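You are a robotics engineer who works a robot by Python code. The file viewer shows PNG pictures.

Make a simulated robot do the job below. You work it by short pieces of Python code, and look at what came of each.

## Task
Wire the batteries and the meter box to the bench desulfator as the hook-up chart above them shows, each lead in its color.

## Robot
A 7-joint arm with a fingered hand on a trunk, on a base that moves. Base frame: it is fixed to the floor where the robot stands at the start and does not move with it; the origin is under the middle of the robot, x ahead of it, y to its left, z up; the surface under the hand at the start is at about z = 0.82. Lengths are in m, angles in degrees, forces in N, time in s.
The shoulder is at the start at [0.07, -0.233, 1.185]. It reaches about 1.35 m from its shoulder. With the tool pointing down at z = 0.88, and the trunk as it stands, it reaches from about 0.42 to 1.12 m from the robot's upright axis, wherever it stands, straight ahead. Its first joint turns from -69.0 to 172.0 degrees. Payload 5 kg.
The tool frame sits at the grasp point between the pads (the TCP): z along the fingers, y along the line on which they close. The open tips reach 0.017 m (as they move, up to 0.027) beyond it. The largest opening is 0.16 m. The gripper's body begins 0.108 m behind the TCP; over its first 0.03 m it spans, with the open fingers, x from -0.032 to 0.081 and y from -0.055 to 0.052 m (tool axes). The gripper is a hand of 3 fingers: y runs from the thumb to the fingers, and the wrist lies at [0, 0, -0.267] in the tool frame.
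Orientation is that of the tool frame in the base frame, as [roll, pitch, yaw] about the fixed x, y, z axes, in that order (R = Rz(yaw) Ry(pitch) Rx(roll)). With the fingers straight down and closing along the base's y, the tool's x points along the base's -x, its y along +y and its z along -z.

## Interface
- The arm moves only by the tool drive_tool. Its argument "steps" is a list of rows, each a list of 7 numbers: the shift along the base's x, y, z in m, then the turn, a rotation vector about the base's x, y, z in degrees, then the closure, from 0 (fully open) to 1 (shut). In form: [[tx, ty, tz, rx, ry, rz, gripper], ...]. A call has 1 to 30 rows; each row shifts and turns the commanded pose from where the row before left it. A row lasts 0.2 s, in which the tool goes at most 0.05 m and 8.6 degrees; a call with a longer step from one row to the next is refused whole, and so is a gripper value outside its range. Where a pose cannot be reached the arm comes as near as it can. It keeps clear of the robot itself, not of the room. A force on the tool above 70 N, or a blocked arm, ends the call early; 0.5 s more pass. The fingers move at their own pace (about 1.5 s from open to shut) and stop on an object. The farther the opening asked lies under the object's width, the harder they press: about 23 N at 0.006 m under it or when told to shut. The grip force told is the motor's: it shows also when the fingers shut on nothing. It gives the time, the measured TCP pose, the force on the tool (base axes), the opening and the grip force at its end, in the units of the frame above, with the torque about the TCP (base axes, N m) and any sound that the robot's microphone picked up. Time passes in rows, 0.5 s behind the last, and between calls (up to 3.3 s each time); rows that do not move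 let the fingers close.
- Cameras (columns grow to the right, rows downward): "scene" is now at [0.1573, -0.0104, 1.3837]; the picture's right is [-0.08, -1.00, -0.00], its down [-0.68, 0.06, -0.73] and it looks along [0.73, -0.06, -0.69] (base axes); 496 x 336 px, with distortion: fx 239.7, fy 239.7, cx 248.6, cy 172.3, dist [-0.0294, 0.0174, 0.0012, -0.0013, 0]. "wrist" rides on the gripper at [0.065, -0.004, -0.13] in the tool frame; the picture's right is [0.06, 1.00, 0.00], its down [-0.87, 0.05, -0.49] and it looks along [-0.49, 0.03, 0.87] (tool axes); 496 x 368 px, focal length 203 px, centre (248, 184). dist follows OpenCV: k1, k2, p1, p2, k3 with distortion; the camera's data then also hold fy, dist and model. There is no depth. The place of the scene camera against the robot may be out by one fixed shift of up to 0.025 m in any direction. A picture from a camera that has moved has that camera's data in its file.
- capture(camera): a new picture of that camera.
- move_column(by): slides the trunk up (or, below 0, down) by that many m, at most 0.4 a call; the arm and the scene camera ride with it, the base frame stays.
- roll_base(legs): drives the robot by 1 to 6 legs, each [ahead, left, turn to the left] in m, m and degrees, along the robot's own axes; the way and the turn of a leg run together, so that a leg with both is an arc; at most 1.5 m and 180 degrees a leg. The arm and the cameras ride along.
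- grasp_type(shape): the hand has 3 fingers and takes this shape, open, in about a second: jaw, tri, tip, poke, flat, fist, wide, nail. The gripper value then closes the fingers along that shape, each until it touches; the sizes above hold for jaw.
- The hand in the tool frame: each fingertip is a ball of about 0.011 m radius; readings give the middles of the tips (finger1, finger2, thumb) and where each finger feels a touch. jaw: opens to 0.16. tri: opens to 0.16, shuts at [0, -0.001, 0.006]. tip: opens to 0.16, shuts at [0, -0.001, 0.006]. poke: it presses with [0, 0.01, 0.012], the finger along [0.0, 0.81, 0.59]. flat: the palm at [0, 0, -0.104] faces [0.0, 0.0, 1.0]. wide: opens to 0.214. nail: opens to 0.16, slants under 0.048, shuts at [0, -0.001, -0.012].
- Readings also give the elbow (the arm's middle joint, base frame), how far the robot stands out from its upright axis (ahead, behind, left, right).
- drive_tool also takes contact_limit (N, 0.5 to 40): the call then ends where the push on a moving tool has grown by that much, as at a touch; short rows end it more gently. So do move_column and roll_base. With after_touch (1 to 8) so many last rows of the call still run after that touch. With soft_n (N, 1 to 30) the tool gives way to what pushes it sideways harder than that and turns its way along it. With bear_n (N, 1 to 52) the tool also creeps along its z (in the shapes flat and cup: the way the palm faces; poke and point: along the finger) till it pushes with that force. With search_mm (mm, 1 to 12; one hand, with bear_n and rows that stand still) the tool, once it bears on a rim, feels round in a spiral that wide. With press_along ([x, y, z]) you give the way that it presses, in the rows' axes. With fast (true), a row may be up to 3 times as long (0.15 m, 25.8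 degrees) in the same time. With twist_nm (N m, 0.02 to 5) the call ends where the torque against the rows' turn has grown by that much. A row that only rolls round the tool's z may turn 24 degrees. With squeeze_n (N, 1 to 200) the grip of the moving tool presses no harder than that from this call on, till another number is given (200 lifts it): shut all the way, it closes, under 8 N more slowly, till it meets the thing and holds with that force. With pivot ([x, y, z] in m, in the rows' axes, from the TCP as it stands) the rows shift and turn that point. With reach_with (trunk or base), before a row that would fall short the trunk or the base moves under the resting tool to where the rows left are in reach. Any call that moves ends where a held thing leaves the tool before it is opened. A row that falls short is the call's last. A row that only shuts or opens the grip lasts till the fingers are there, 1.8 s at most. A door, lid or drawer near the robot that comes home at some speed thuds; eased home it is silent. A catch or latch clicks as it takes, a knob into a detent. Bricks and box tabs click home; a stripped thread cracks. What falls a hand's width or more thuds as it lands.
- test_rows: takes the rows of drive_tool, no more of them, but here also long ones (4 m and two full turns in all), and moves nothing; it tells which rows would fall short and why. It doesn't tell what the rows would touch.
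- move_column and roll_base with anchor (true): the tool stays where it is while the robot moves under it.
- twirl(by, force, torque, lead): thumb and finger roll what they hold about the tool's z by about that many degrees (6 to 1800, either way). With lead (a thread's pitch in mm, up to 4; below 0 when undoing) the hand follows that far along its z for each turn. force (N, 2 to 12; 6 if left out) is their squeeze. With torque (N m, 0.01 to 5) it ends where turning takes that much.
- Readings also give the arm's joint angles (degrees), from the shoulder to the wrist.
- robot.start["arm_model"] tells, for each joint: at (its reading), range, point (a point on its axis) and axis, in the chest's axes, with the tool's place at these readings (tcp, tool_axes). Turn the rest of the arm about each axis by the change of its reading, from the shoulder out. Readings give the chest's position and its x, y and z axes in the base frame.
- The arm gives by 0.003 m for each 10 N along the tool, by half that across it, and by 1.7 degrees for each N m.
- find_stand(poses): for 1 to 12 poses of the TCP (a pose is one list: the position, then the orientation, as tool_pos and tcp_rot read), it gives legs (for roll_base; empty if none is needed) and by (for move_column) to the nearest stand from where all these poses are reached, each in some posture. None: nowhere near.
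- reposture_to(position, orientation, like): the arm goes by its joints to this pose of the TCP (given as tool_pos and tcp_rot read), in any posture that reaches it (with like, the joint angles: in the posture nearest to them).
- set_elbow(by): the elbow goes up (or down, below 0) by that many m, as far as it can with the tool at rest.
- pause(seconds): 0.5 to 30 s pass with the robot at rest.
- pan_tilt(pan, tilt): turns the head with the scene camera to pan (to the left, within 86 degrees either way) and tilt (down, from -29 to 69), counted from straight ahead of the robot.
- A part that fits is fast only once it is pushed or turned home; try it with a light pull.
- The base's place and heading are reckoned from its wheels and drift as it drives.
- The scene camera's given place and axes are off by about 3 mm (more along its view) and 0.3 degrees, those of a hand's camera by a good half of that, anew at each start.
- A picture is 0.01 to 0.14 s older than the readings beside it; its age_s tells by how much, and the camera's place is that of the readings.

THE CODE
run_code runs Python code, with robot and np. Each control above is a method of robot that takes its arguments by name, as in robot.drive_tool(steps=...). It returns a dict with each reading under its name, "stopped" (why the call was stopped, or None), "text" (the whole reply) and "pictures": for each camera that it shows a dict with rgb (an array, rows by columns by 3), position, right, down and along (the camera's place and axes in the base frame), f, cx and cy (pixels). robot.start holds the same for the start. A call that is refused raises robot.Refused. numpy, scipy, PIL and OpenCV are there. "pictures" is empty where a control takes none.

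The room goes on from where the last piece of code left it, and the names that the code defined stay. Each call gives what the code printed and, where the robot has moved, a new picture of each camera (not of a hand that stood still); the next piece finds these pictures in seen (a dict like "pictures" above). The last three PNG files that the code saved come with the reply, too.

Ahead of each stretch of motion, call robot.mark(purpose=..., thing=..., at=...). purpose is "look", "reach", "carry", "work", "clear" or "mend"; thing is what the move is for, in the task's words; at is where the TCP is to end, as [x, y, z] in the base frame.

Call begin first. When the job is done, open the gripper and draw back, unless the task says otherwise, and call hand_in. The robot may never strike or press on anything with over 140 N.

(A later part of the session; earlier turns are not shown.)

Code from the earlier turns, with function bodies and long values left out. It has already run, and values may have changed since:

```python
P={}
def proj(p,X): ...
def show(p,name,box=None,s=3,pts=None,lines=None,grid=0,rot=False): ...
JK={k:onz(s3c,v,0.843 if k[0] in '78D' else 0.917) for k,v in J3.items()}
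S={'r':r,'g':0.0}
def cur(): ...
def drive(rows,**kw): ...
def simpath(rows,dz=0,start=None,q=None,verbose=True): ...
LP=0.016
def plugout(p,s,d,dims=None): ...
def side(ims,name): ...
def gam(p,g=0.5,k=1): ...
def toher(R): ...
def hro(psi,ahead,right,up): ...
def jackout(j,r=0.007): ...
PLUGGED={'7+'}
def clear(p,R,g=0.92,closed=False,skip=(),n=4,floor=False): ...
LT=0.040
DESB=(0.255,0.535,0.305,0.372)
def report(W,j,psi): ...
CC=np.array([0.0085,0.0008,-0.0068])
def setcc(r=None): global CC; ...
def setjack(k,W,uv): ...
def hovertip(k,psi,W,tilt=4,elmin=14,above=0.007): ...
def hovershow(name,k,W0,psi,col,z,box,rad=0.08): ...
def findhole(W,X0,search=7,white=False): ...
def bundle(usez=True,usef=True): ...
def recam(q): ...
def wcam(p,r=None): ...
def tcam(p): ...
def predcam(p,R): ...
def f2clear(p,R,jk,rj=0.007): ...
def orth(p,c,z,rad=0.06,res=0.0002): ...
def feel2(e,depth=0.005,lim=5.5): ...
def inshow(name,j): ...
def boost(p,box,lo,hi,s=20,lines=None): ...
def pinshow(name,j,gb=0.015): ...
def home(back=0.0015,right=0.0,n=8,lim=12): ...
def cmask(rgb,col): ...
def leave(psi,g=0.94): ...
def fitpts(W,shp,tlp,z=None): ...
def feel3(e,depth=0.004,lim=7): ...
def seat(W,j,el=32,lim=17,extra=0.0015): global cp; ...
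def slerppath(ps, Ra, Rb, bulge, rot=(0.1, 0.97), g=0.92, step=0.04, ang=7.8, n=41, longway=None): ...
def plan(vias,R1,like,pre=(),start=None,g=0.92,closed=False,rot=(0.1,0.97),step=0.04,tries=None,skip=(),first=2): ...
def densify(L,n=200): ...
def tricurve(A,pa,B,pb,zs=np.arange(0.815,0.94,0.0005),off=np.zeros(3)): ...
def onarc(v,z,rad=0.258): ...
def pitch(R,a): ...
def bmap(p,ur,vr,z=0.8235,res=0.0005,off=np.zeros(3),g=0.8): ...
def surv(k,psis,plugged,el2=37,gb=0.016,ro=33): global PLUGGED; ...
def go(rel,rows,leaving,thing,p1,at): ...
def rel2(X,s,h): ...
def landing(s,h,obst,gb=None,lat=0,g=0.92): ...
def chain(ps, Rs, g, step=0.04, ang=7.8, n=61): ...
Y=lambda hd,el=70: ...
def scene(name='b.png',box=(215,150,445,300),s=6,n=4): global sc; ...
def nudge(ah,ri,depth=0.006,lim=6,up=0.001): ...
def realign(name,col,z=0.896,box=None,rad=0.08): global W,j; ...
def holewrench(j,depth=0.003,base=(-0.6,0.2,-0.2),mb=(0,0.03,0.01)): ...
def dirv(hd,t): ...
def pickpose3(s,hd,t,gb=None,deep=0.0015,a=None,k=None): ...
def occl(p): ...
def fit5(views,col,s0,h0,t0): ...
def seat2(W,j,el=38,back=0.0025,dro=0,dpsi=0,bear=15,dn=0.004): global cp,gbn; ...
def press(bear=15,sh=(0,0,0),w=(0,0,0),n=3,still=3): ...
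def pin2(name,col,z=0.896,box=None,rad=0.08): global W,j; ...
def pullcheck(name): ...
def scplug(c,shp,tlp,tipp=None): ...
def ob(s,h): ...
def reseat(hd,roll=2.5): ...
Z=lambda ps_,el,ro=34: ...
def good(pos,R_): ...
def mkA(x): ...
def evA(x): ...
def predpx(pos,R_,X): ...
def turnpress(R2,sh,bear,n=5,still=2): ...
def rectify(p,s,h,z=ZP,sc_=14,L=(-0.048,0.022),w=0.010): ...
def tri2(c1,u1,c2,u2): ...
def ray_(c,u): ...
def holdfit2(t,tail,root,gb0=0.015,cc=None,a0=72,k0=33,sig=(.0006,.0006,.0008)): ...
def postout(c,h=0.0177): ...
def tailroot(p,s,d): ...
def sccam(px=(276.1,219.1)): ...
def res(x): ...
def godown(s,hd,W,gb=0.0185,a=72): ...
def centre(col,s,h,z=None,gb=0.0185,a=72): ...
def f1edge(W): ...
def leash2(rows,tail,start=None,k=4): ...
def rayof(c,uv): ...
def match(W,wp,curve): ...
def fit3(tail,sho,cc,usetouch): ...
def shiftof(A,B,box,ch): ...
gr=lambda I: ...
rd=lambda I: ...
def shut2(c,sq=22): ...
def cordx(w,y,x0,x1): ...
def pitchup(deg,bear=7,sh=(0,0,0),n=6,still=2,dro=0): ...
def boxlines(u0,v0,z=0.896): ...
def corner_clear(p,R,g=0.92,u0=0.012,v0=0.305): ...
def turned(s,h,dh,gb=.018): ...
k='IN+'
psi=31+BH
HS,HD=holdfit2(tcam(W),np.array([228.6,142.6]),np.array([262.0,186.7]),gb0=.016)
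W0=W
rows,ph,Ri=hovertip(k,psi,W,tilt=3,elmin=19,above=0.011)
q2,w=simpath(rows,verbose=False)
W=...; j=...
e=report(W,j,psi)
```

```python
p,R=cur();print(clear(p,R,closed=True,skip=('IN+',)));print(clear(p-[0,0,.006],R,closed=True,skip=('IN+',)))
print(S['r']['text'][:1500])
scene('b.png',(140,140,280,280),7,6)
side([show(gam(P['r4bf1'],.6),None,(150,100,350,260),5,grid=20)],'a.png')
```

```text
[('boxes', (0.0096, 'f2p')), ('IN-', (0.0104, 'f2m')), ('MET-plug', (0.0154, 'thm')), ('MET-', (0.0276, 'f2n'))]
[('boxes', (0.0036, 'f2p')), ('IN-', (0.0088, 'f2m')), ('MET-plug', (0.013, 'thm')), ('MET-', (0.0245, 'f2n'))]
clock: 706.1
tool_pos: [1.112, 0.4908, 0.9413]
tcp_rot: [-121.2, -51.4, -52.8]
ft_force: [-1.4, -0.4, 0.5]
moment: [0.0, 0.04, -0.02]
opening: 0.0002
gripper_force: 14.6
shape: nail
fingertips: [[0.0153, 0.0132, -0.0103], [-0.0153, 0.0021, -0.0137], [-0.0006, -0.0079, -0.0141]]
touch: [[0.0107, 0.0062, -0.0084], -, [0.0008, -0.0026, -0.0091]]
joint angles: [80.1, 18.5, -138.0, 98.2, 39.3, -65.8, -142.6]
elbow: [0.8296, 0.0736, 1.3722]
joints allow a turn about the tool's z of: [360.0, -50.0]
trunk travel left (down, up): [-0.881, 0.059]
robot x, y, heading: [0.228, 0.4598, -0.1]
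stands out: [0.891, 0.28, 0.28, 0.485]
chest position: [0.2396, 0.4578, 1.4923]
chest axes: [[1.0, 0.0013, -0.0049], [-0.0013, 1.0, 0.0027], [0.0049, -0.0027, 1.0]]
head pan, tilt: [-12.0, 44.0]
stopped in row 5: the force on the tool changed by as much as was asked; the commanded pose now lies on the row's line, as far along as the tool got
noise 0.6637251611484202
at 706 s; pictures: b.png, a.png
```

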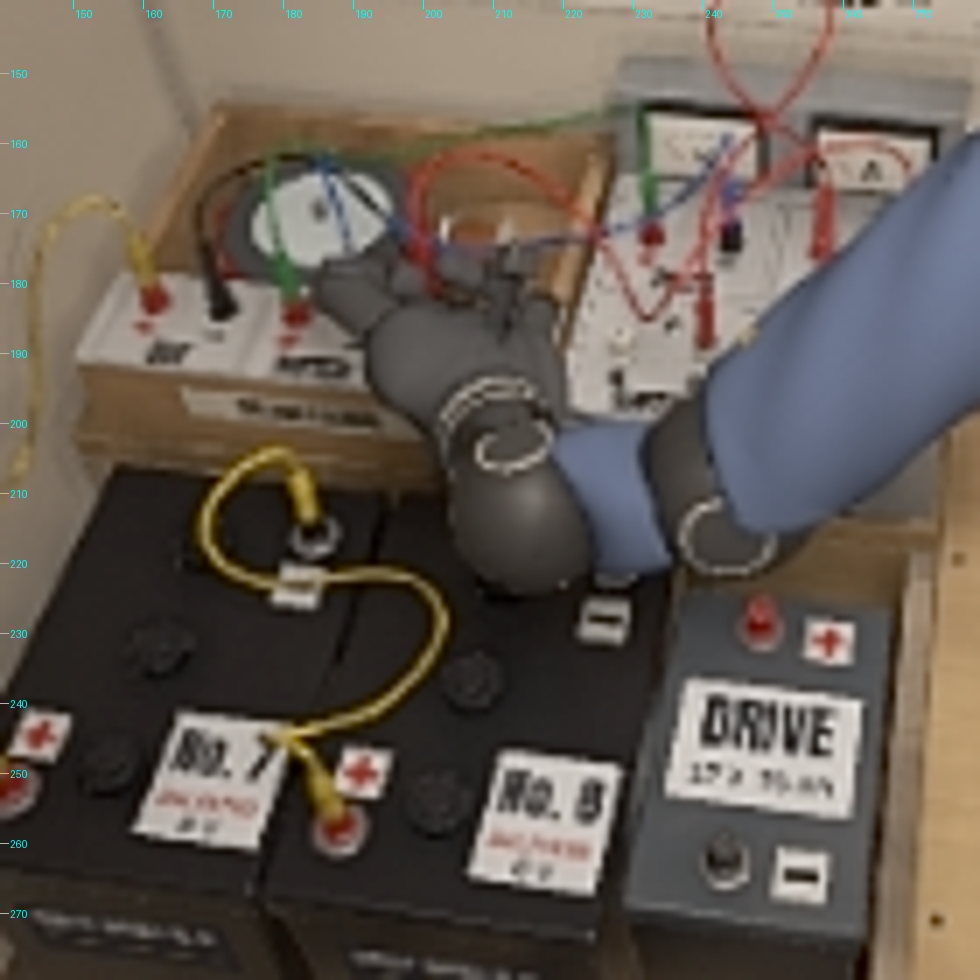

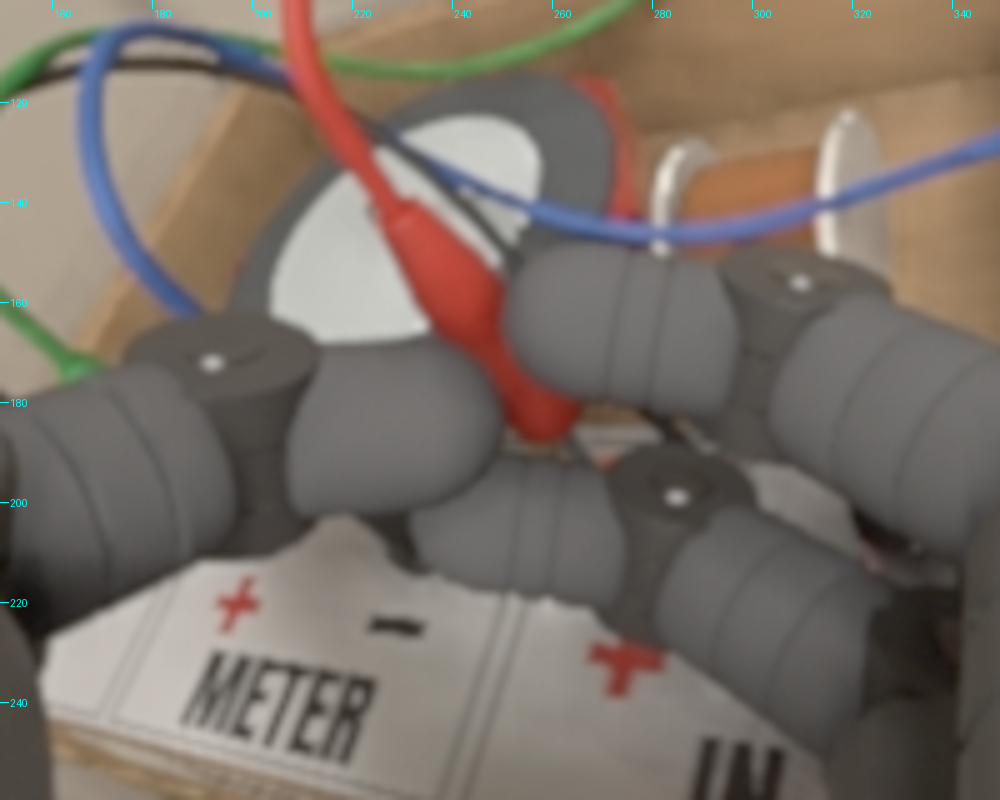

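```python
e=report(W,j,psi)
r=feel3(e+hro(psi,-0.0009,-0.0004,0),0.004,5)
realign('r4bf2','red',box=DESB);holewrench(j)
```

```text
tip->jack ahead 0.1 right 0.4 down 4.8 mm pin lean ahead -4.6 right -0.1 deg
pos [1.1094, 0.4908, 0.9373] rot [-121.3, -51.3, -52.8] F [-1.7, 0.4, 0.6] M [-0.01, 0.04, -0.04] open 0.0002 gf 22.7 q [80.0, 18.3, -138.5, 98.0, 39.9, -65.9, -142.7] STOP: stopped in row 7: the force on the tool changed by as much as was asked; the commanded pose now lies on the row's line, as far along as the tool got
    fingertips: [[0.0151, 0.0115, -0.0113], [-0.0153, 0.0011, -0.0142], [0.0007, -0.0079, -0.0128]]
    touch: [[0.0105, 0.0055, -0.007], -, [0.0008, -0.0015, -0.0089]]
    joints allow a turn about the tool's z of: [360.0, -50.0]
    stopped in row 7: the force on the tool changed by as much as was asked; the commanded pose now lies on the row's line, as far along as the tool got
align mm [-0.49 -1.06 -0.6 ] ncc 0.95 n 4784
tip->jack ahead 2.7 right 0.4 down 0.9 mm pin lean ahead -4.6 right -0.1 deg
(np.float64(4.4), 'f2d')
F [-1.1  0.2  0.8] M at hole [-0.009 -0.022 -0.04 ]
at 708 s; pictures: scene, wrist, a.png
```

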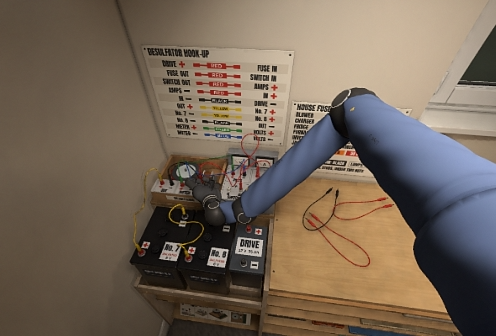

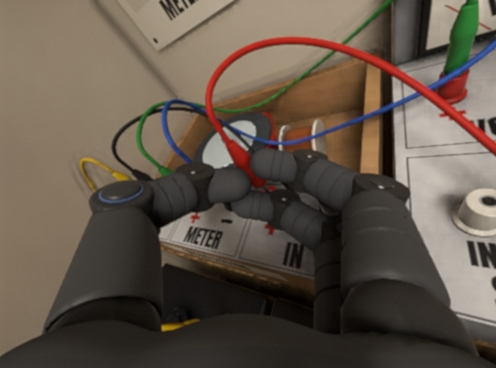

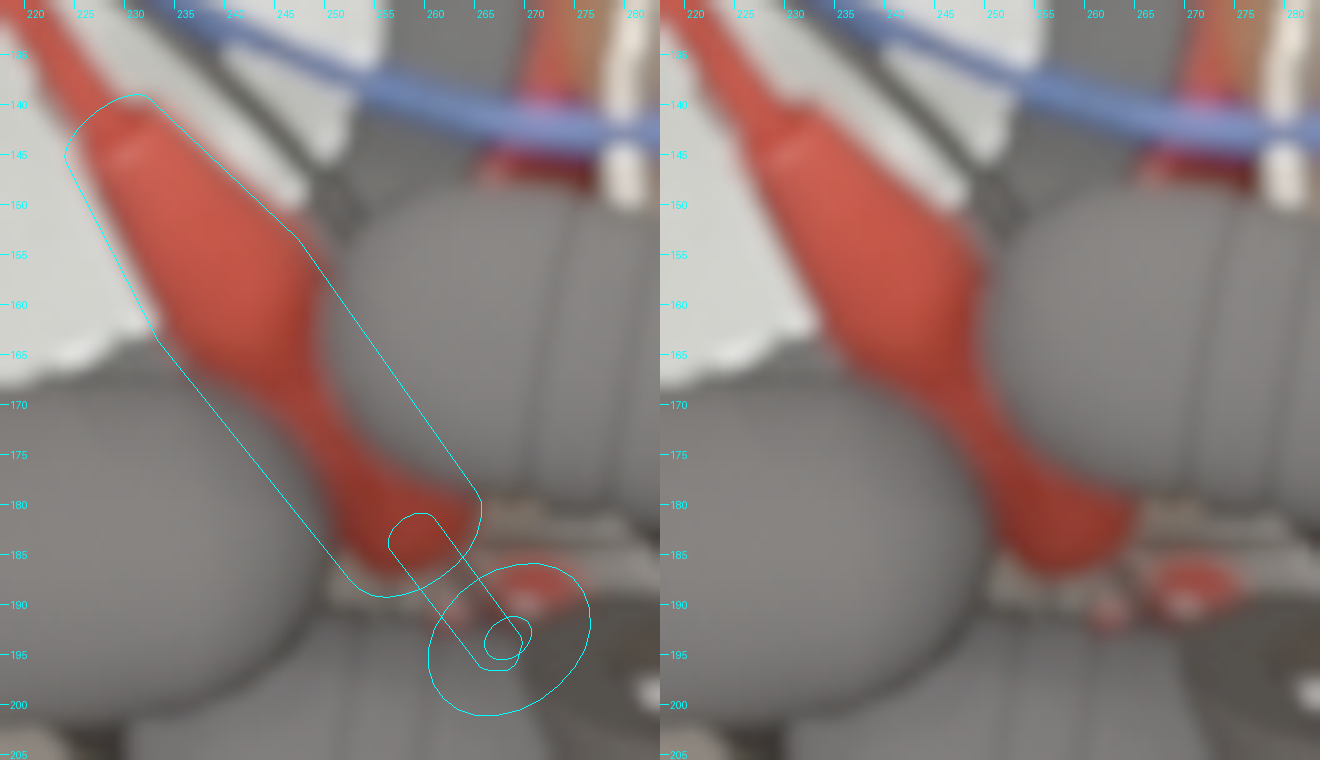

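```python
print(HS,HD,LP)
side([show(gam(P[n],.45),None,(245,172,285,204),16,grid=5) for n in ['r4bf1','r4bf2']],'a.png')
```

```text
[-0.0033  0.0104 -0.0038] [-0.8015  0.5452  0.2456] 0.016
at 708 s; pictures: a.png
```

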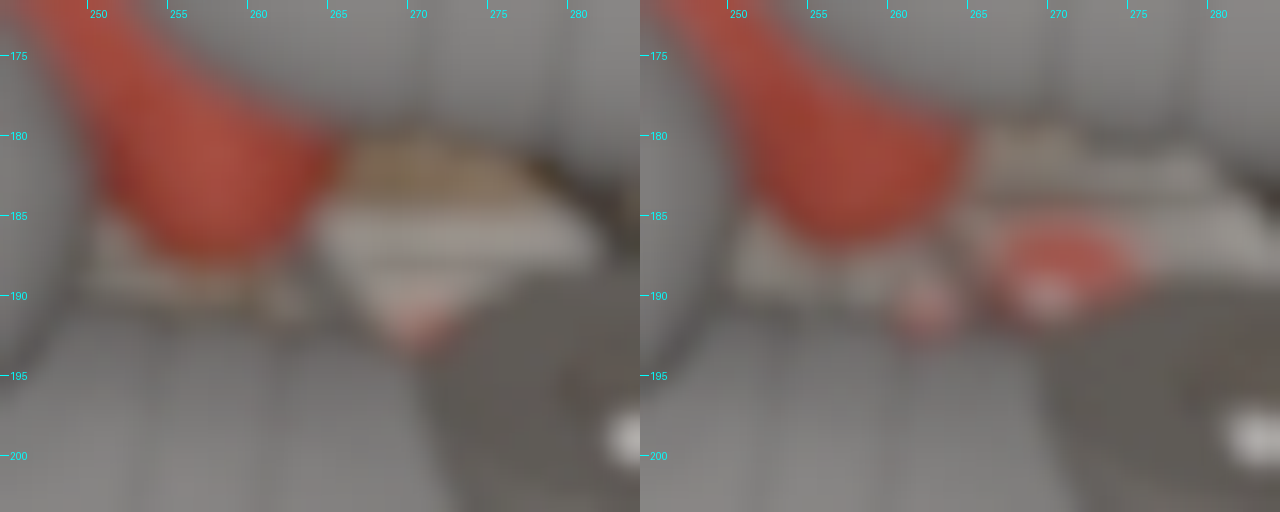

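```python
HSo,HDo=HS.copy(),HD.copy()
t=tcam(W)
def rootpx(s,d):
    o_=np.array(t['position']);n=o_-s;n-=(n@d)*d;return proj(t,s+0.0053*n/np.linalg.norm(n))
print('old tail,root',proj(t,HS-LT*HD),rootpx(HS,HD))
print(setcc())
for tail,root in [((229.3,144.3),(260.7,186.0)),((229.0,144.3),(260.7,185.7))]:
    HS,HD=holdfit2(t,np.array(tail),np.array(root),gb0=.014);report(W,j,psi)
side([show(gam(P['r4bh2'],.5),None,(218,130,284,206),10,grid=5),show(gam(W,.5),None,(218,130,284,206),10,grid=5,lines=jackout(j)[:2]+list(plugout(tcam(W),HS,HD)))],'a.png')
```

```text
old tail,root [228.4396 142.7264] [261.7323 186.9157]
[ 0.0068  0.0014 -0.0072]
hold [ 0.0076  0.0024 -0.0066 70.4391 32.4681  0.0139] res [ 1.3  1.6  0.7 -0.  -0.3  0.2 -0.5  0.4] tip [-0.0162  0.0175  0.0034]
tip->jack ahead -0.7 right 1.7 down 0.6 mm pin lean ahead 0.7 right -1.8 deg
hold [ 0.0076  0.0024 -0.0066 70.102  32.7479  0.0137] res [ 1.3  1.6  0.7 -0.1 -0.3  0.2 -0.5  0.4] tip [-0.0159  0.0175  0.0035]
tip->jack ahead -0.9 right 1.6 down 0.8 mm pin lean ahead 1.1 right -1.5 deg
at 708 s; pictures: a.png
```

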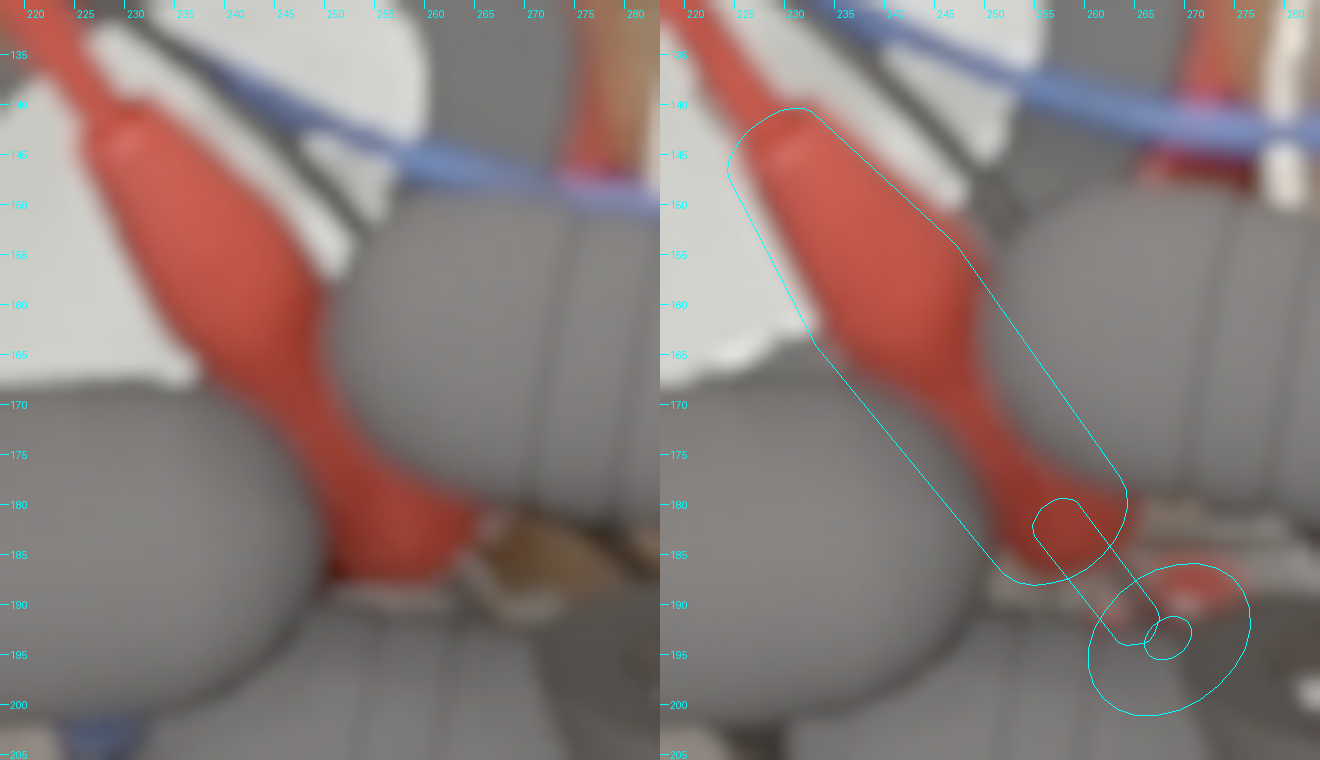

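```python
z0=cur()[0][2]
print(press(7,sh=hro(psi,0.0005,0.0005,0),n=2,still=3));print('sank',(z0-cur()[0][2])*1e3)
realign('r4bf3','red',box=DESB);holewrench(j)
```

```text
pos [1.1098, 0.4906, 0.9361] rot [-121.5, -51.3, -52.7] F [-4.2, -1.4, 6.7] M [-0.09, 0.19, -0.06] open 0.0002 gf 22.3 q [79.8, 18.4, -138.2, 97.8, 39.3, -65.8, -142.5] STOP: None
    mean force: [-4.52, -0.97, 6.55]
    fingertips: [[0.0151, 0.0115, -0.0113], [-0.0153, 0.0011, -0.0142], [0.0007, -0.0079, -0.0128]]
    touch: [[0.0105, 0.0055, -0.0073], -, [0.0014, -0.0028, -0.0088]]
    joints allow a turn about the tool's z of: [360.0, -50.0]
False
sank 1.1999999999999789
align mm [-0.78 -0.51 -0.05] ncc 0.95 n 4726
tip->jack ahead -0.9 right 1.4 down 0.1 mm pin lean ahead 0.9 right -1.5 deg
(np.float64(3.8), 'f2d')
F [-3.6 -1.6  6.9] M at hole [ 0.004  0.043 -0.048]
at 709 s; pictures: scene, wrist, a.png
```

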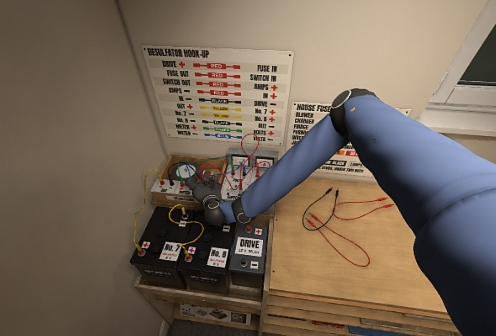

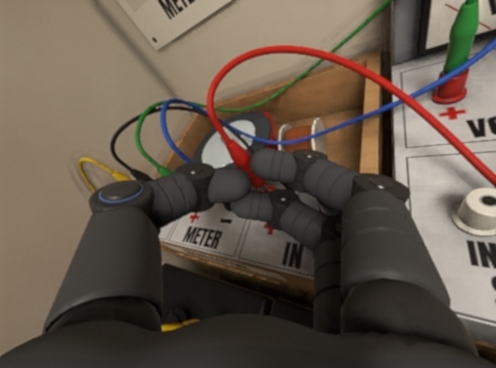

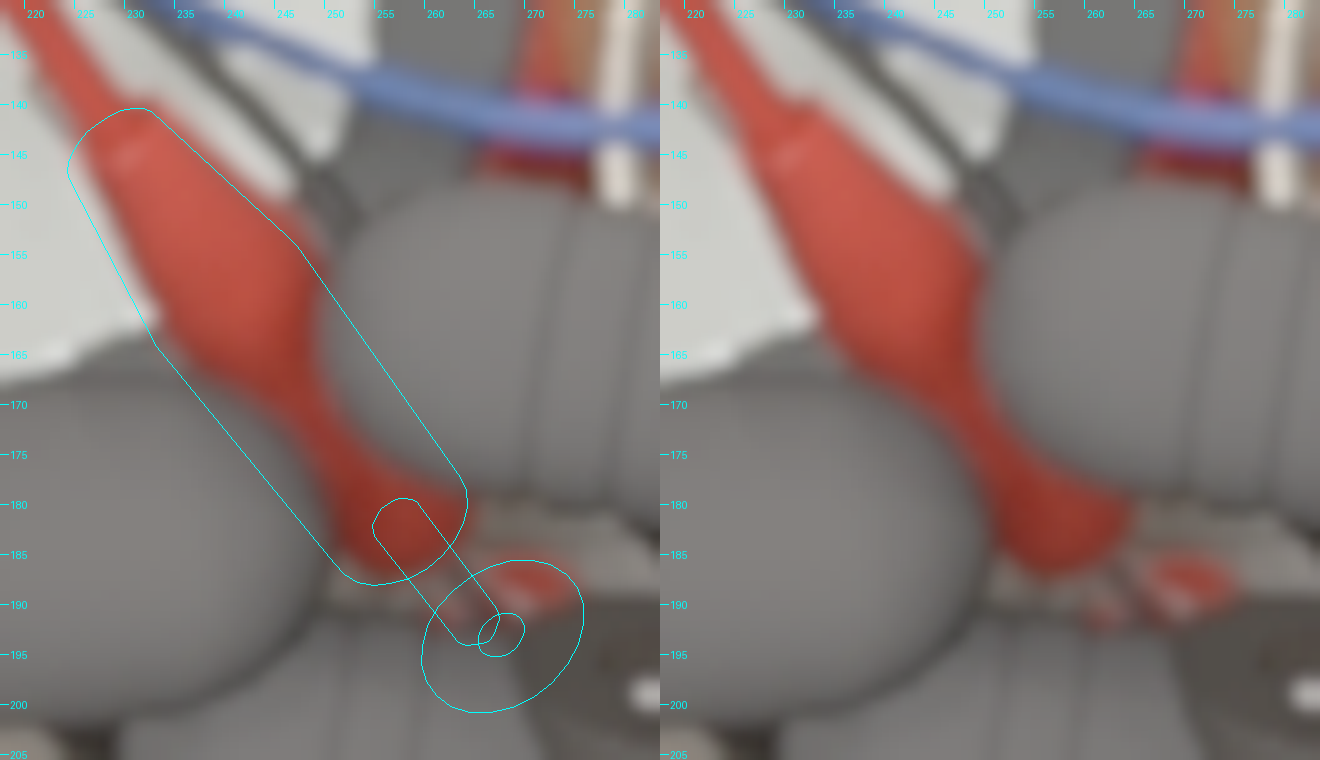

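```python
z0=cur()[0][2]
print(press(7,sh=hro(psi,-0.002,0.0,0),n=4,still=2));print('sank',(z0-cur()[0][2])*1e3)
realign('r4bf4','red',box=DESB);holewrench(j)
```

```text
pos [1.1079, 0.491, 0.9348] rot [-121.1, -51.3, -53.0] F [-2.0, 1.3, 4.7] M [-0.04, 0.07, -0.02] open 0.0002 gf 22.1 q [79.8, 18.2, -138.7, 97.8, 40.2, -65.9, -142.7] STOP: None
    mean force: [-2.09, 0.93, 5.27]
    fingertips: [[0.0151, 0.0115, -0.0113], [-0.0148, -0.0005, -0.0143], [0.0007, -0.0079, -0.0128]]
    touch: [[0.0111, 0.0049, -0.0076], -, [0.002, -0.0031, -0.0085]]
    joints allow a turn about the tool's z of: [360.0, -50.0]
False
sank 1.3000000000000789
align mm [-0.9  -0.92 -0.4 ] ncc 0.95 n 4617
tip->jack ahead -0.3 right 1.4 down -1.0 mm pin lean ahead 1.0 right -1.6 deg
(np.float64(3.5), 'f2d')
F [-1.4  1.1  4.9] M at hole [-0.025 -0.004 -0.016]
at 711 s; pictures: scene, wrist, a.png
```

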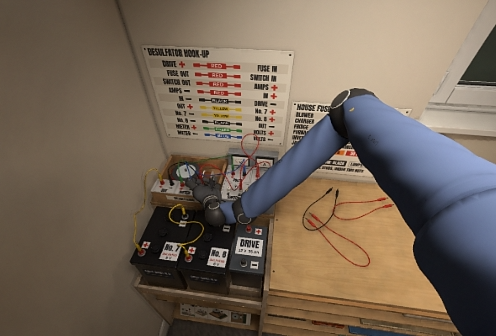

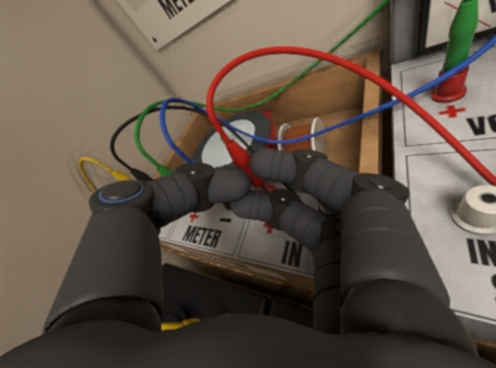

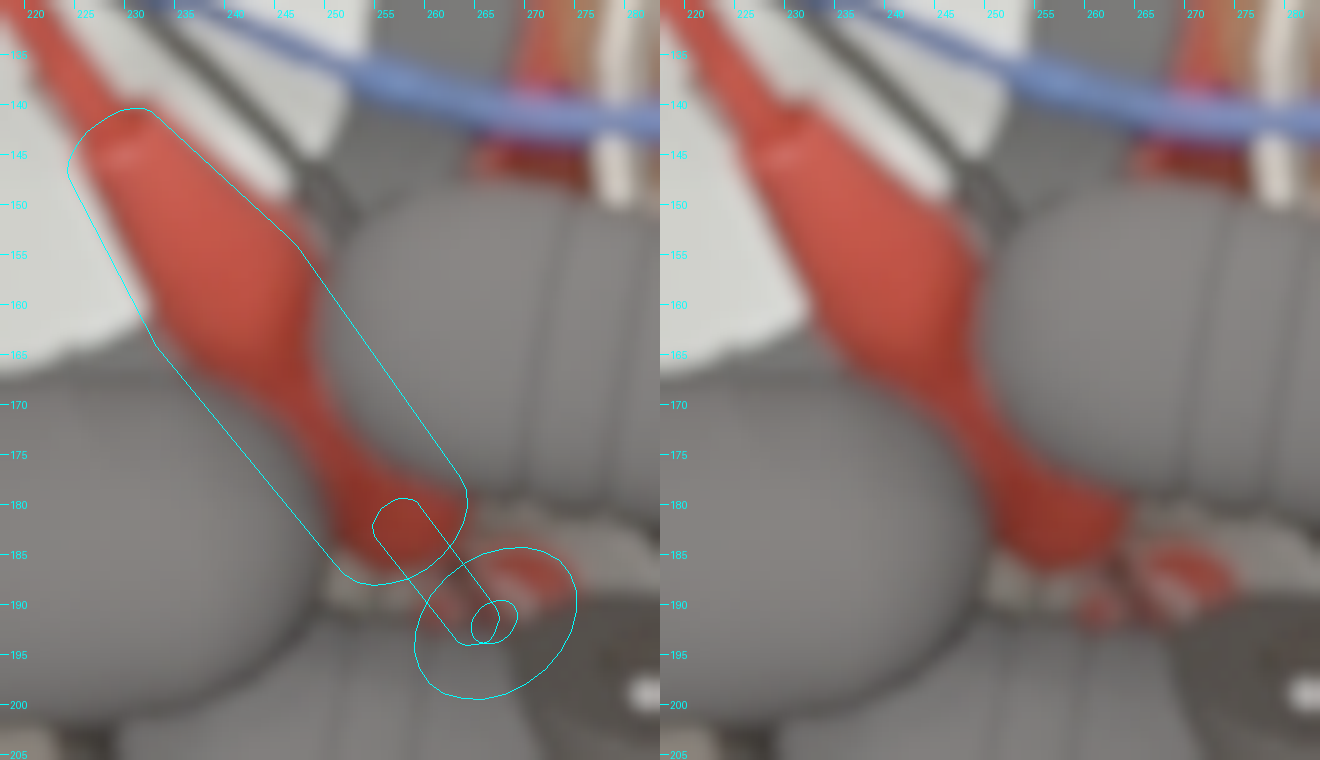

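```python
z0=cur()[0][2]
print(pitchup(9,5,sh=hro(psi,-0.0005,0,0),n=5,still=1));print('sank',(z0-cur()[0][2])*1e3)
cp=HS-(HS-CC)@HD*HD;gbn=(HS-CC)@HD
pin2('r4bf5','red',box=DESB)
```

```text
pos [1.1078, 0.4909, 0.9321] rot [-132.8, -47.0, -44.1] F [2.6, 0.9, 6.5] M [0.0, -0.04, 0.01] open 0.0002 gf 22.4 q [75.7, 25.3, -122.5, 100.6, 14.1, -62.2, -135.3] STOP: None
    fingertips: [[0.0151, 0.0115, -0.0113], [-0.0152, 0.001, -0.0141], [0.0007, -0.0079, -0.0128]]
    touch: [[0.0104, 0.0055, -0.0055], -, [0.0018, -0.003, -0.0078]]
    joints allow a turn about the tool's z of: [280.0, -80.0]
False
sank 2.6999999999999247
align mm [-0.68 -1.06 -0.94] ncc 0.97 n 3803
pinch rel jack mm: ahead 0.9 right -0.8 up 27.1 (np.float64(5.3), 'f2d')
F [3.2 0.7 6.7] M at hole [ 0.042 -0.009 -0.026]
at 712 s; pictures: scene, wrist, a.png
```

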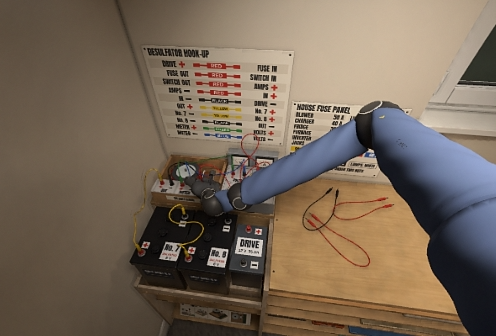

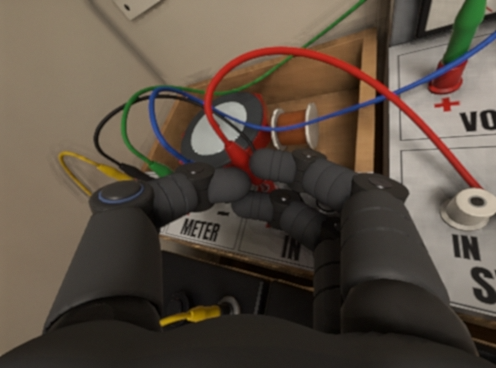

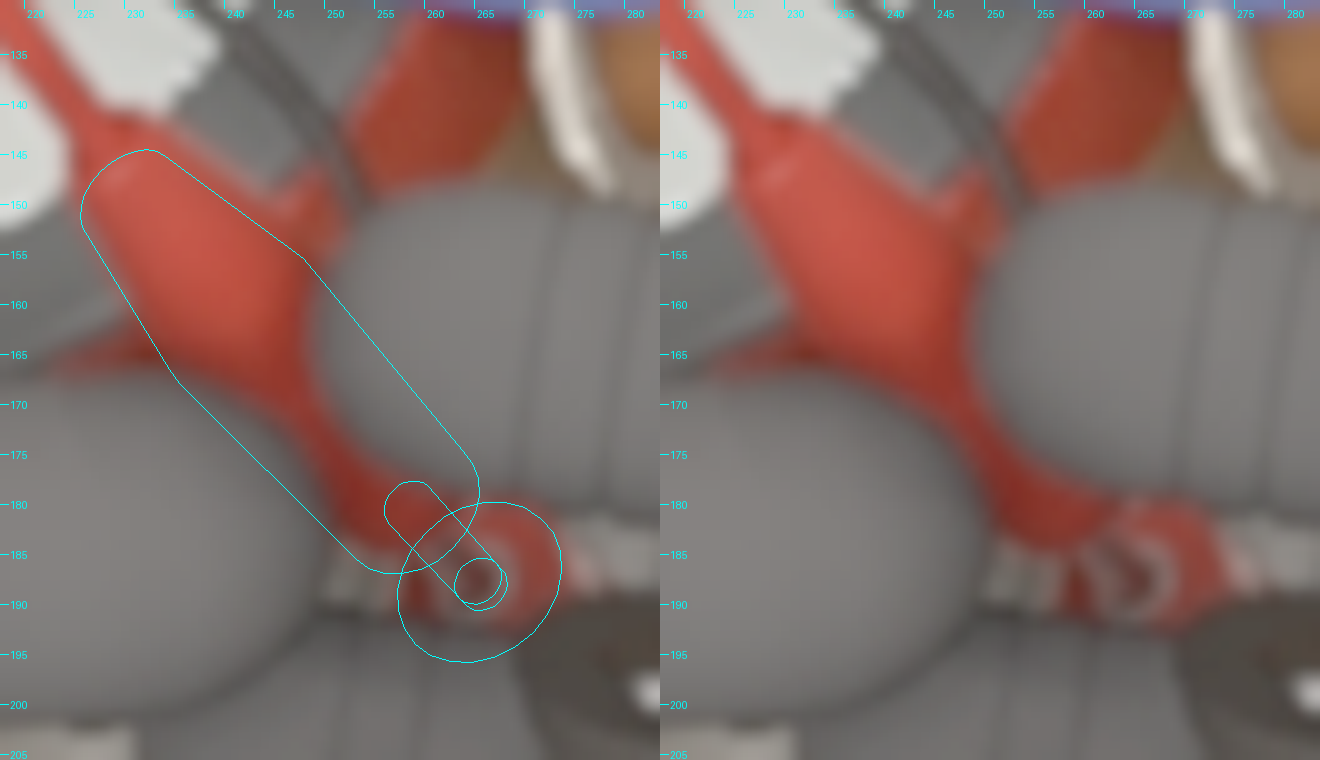

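```python
t=tcam(W);print(setcc())
HS,HD=holdfit2(t,np.array((229.0,146.0)),np.array((259.5,183.3)),gb0=.012,a0=62);report(W,j,psi)
print(toher(cur()[1]),(HS-CC)@HD)
side([show(gam(W,.5),None,(218,130,284,206),10,grid=5,lines=jackout(j)[:2]+list(plugout(tcam(W),HS,HD))),show(gam(W,.5),None,(245,170,285,205),16,grid=5)],'a.png')
```

```text
[ 0.007   0.001  -0.0066]
hold [ 0.0078  0.0019 -0.006  63.2998 31.9615  0.013 ] res [ 1.2  1.5  0.7  0.3 -0.3  0.2 -0.5  0.4] tip [-0.0142  0.0157  0.007 ]
tip->jack ahead -1.2 right 2.1 down -1.9 mm pin lean ahead -0.8 right -2.1 deg
[11.7925 27.6053 34.3805] 0.013148142031758939
at 712 s; pictures: a.png
```

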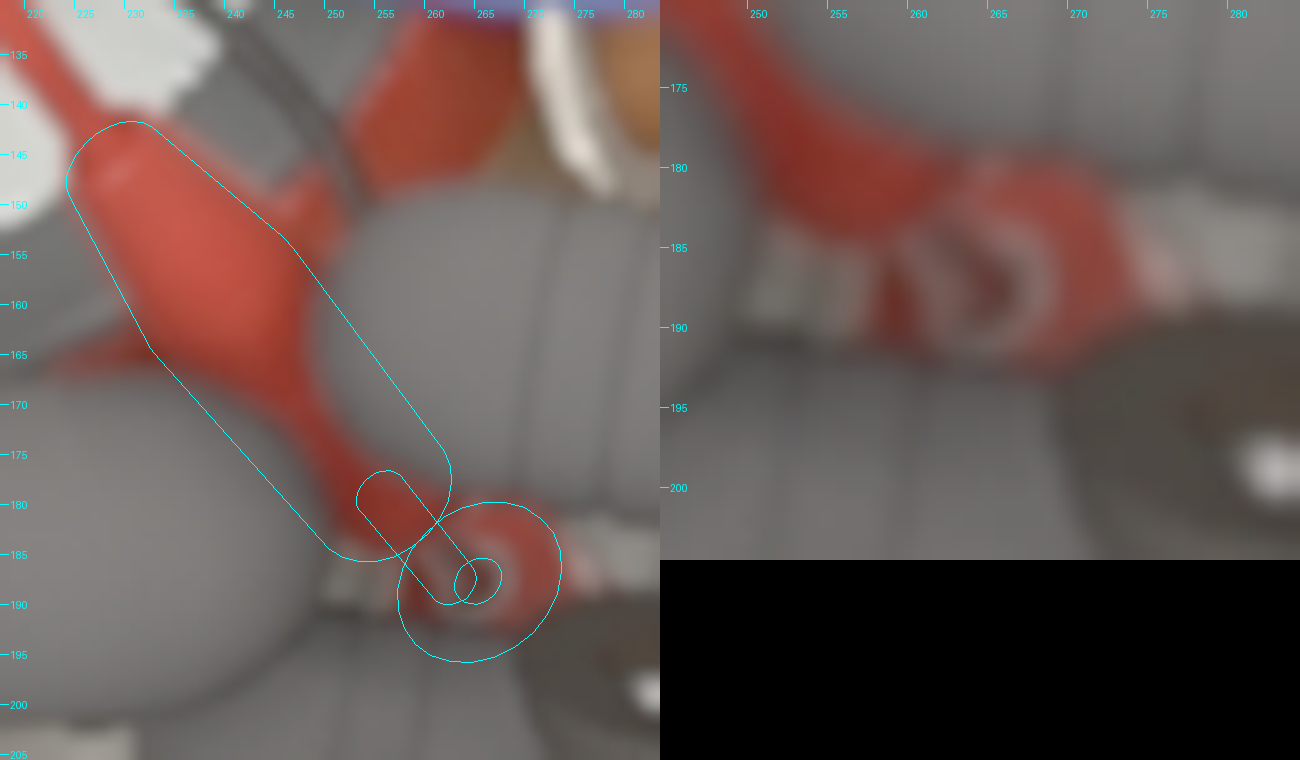

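```python
print(seat2(W,j,el=40,back=0.0012,dn=0.003))
pin2('r4bs1','red',box=DESB)
```

```text
pinch->jack ahead -1.7 right 1.0, to go 14.0
pos [1.1069, 0.4881, 0.9305] rot [-146.1, -39.1, -35.1] F [3.3, 2.5, 7.1] M [0.0, -0.12, 0.04] open 0.0002 gf 22.0 q [68.7, 28.7, -101.2, 100.3, -22.6, -57.9, -121.8] STOP: None
    fingertips: [[0.0151, 0.0115, -0.0113], [-0.0152, 0.001, -0.0141], [0.0, -0.0091, -0.0128]]
    touch: [[0.0099, 0.0056, -0.0047], -, [0.0038, -0.003, -0.0067]]
    joints allow a turn about the tool's z of: [240.0, -100.0]
F [3.9 2.3 7.3] M at hole [-0.005 -0.074  0.009]
pos [1.1051, 0.4877, 0.9264] rot [-146.2, -39.1, -35.1] F [0.5, 1.8, 12.3] M [-0.11, -0.09, 0.02] open 0.0002 gf 21.5 q [68.6, 28.6, -101.5, 100.1, -22.3, -57.9, -121.9] STOP: None
    mean force: [1.71, 1.33, 11.11]
    fingertips: [[0.0151, 0.0115, -0.0113], [-0.0152, 0.001, -0.0141], [0.0, -0.0091, -0.0128]]
    touch: [[0.0114, 0.0047, -0.0065], -, [0.0028, -0.0028, -0.0082]]
    joints allow a turn about the tool's z of: [240.0, -100.0]
False
align mm [-0.04 -2.09 -0.02] ncc 0.95 n 2505
pinch rel jack mm: ahead -0.8 right 0.3 up 20.4 (np.float64(6.8), 'f2d')
F [ 1.1  1.6 12.5] M at hole [-0.055 -0.081  0.   ]
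at 715 s; pictures: scene, wrist, a.png
```

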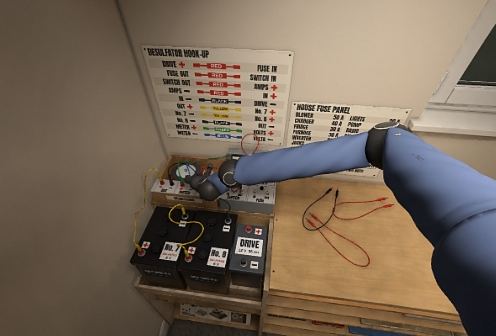

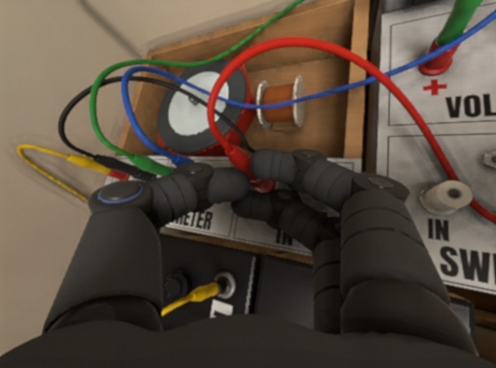

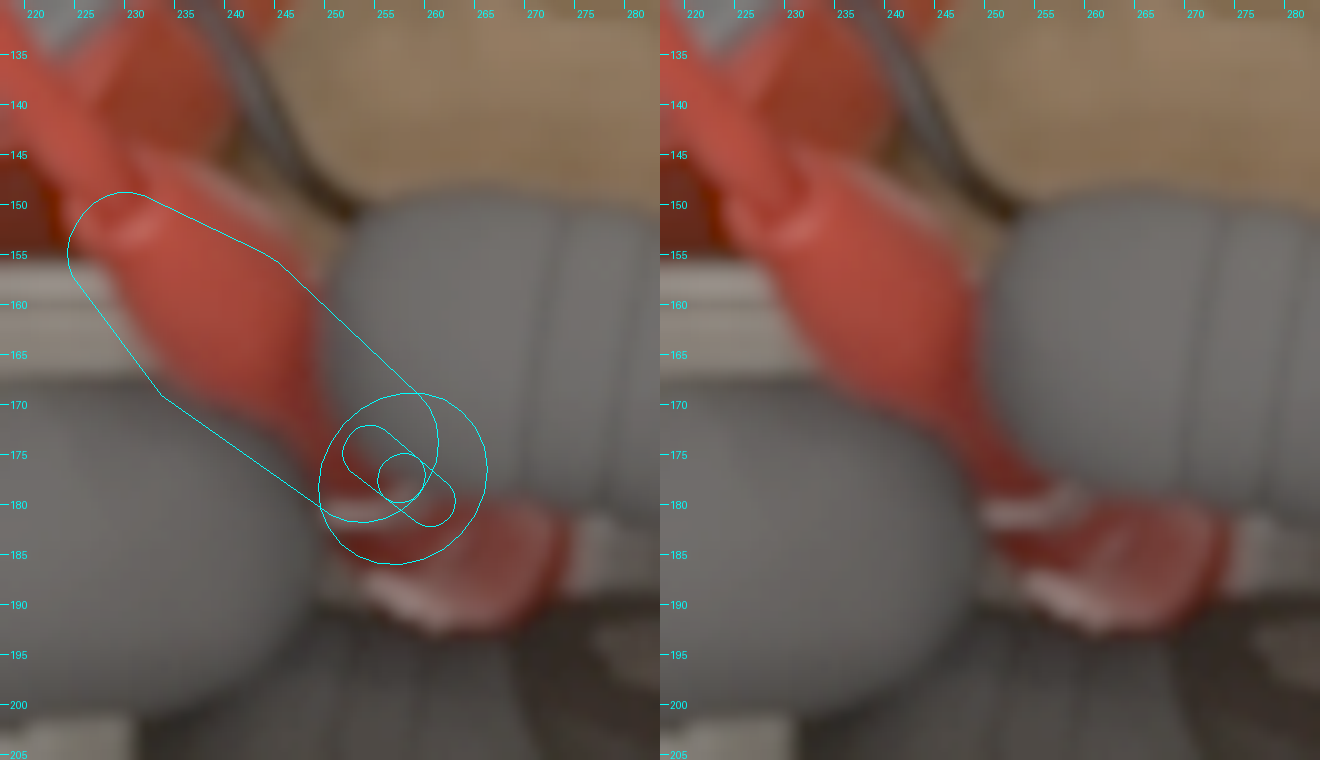

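```python
print(press(15,sh=hro(psi,0.0,0,0),w=(-0.3,-2.5,0),n=3,still=4))
pin2('r4bs2','red',box=DESB)
```

```text
pos [1.1047, 0.4887, 0.9203] rot [-145.0, -41.5, -35.8] F [2.7, -0.7, 11.5] M [-0.21, -0.01, 0.04] open 0.0002 gf 21.9 q [69.5, 28.1, -105.5, 100.2, -15.7, -59.6, -125.2] STOP: None
    mean force: [1.69, -0.58, 11.3]
    fingertips: [[0.0151, 0.0115, -0.0113], [-0.0148, 0.0002, -0.0138], [0.0, -0.0091, -0.0128]]
    touch: [[0.0122, 0.005, -0.0063], -, [0.0033, -0.0034, -0.0079]]
    joints allow a turn about the tool's z of: [240.0, -90.0]
False
align mm [-0.09 -1.47 -0.04] ncc 0.93 n 2433
pinch rel jack mm: ahead -2.0 right -0.5 up 15.4 (np.float64(5.3), 'f2d')
F [ 3.3 -0.9 11.7] M at hole [-0.121  0.016  0.009]
at 717 s; pictures: scene, wrist, a.png
```

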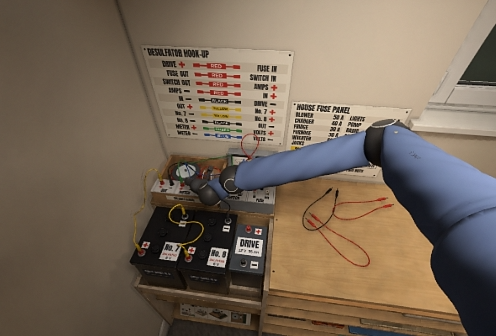

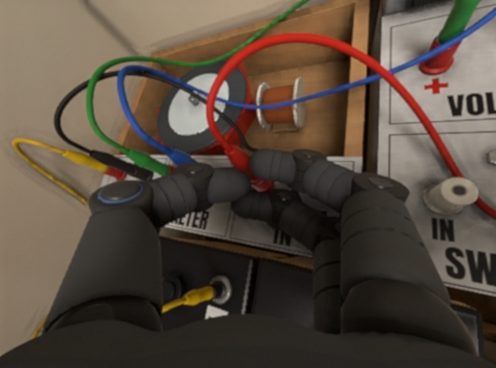

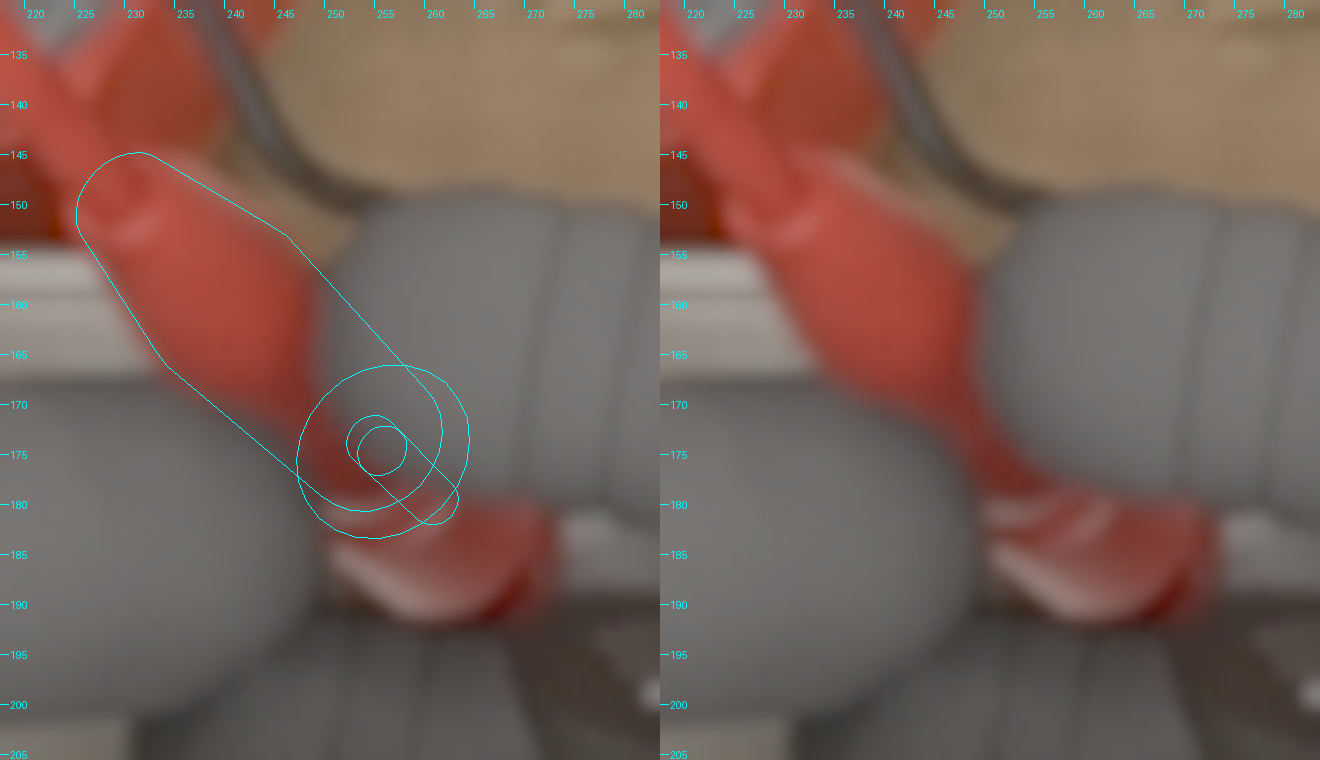

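```python
p,R=cur();print(clear(p,R,closed=True,skip=('IN+',)),toher(R))
print(press(15,sh=hro(psi,0.0005,0,0),w=(-1.0,0.5,0),n=2,still=3))
pin2('r4bs3','red',box=DESB)
```

```text
[('IN-', (0.0031, 'f1m')), ('boxes', (0.004, 'f2m')), ('MET-plug', (0.0105, 'thm')), ('MET-', (0.0245, 'thd'))] [10.7798 37.8436 32.9558]
pos [1.1041, 0.4896, 0.9198] rot [-146.7, -41.9, -34.5] F [-1.8, -1.3, 14.6] M [-0.31, 0.01, -0.03] open 0.0002 gf 22.7 q [69.2, 27.7, -104.4, 99.8, -18.3, -60.2, -124.6] STOP: None
    mean force: [-0.12, -0.97, 14.18]
    fingertips: [[0.0151, 0.0115, -0.0113], [-0.0148, 0.0002, -0.0138], [0.0, -0.0091, -0.0128]]
    touch: [[0.0118, 0.0046, -0.006], -, [0.0033, -0.0035, -0.0073]]
    joints allow a turn about the tool's z of: [240.0, -90.0]
    heard: snap
True
align mm [-0.34 -1.07 -0.03] ncc 0.95 n 2382
pinch rel jack mm: ahead -1.8 right -0.5 up 15.0 (np.float64(4.9), 'f2d')
F [-1.2 -1.5 14.8] M at hole [-0.188  0.005 -0.028]
at 718 s; pictures: scene, wrist, a.png
```

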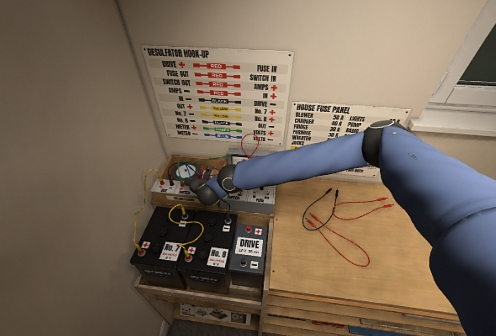

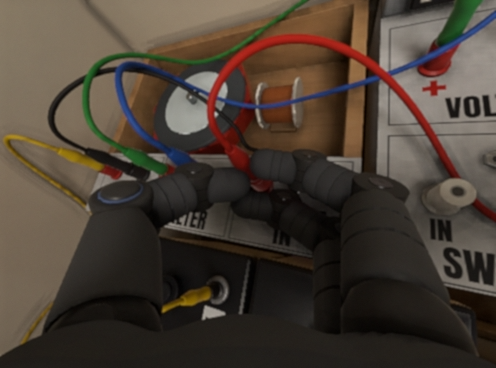

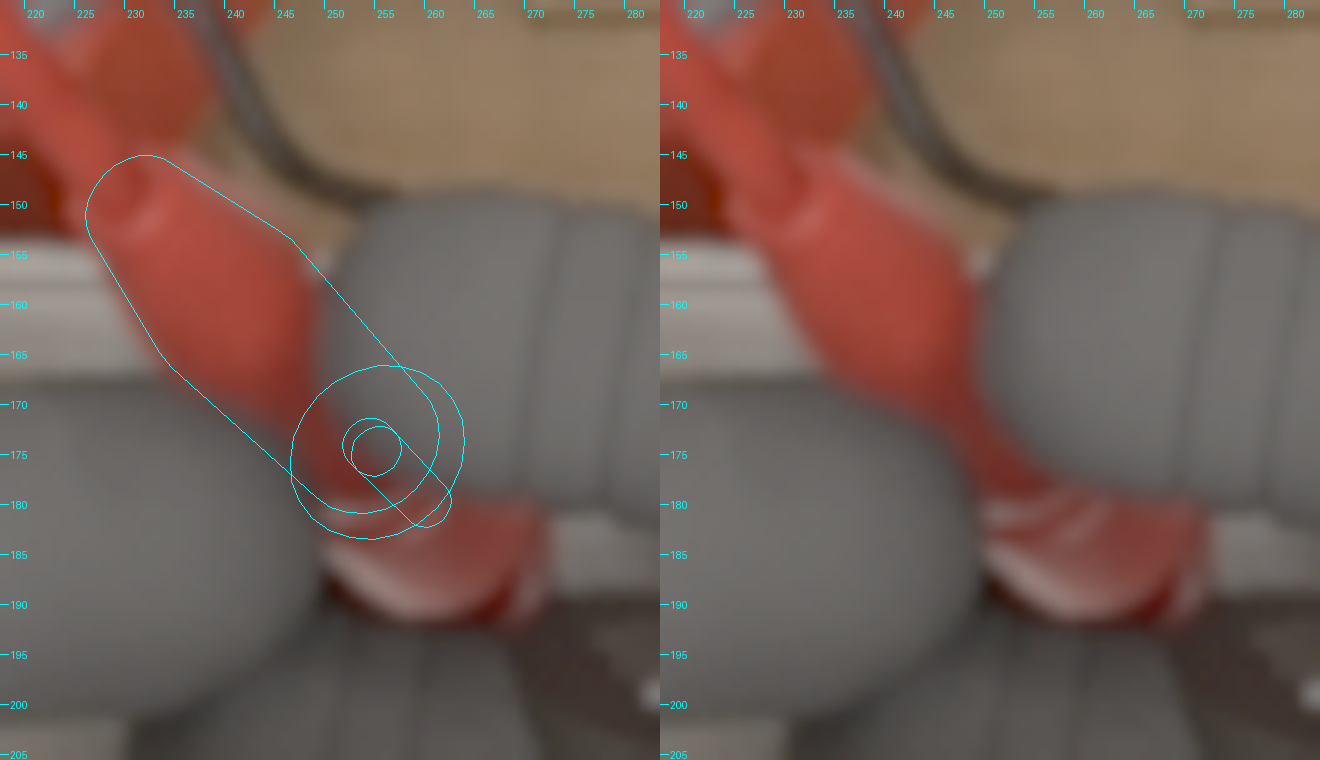

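```python
pullcheck('IN+');PLUGGED=list(PLUGGED)+['IN+'] if not isinstance(PLUGGED,set) else PLUGGED|{'IN+'};JK[k]=j.copy();print(PLUGGED)
sc=scene('b.png',(285,170,405,280),9,10)
```

```text
pull: F0 0.3 rose -1.1 mm F [-1.4, 0.4, -2.1] [] stopped in row 3: 
{'7+', 'OUT+', '7-', 'A+', 'SWO', 'MET-', 'A-', 'IN+', 'V+', 'MET+', 'OUT-', '8+', 'V-', '8-'}
noise 0.7063473524017638
at 721 s; pictures: scene, wrist, b.png
```

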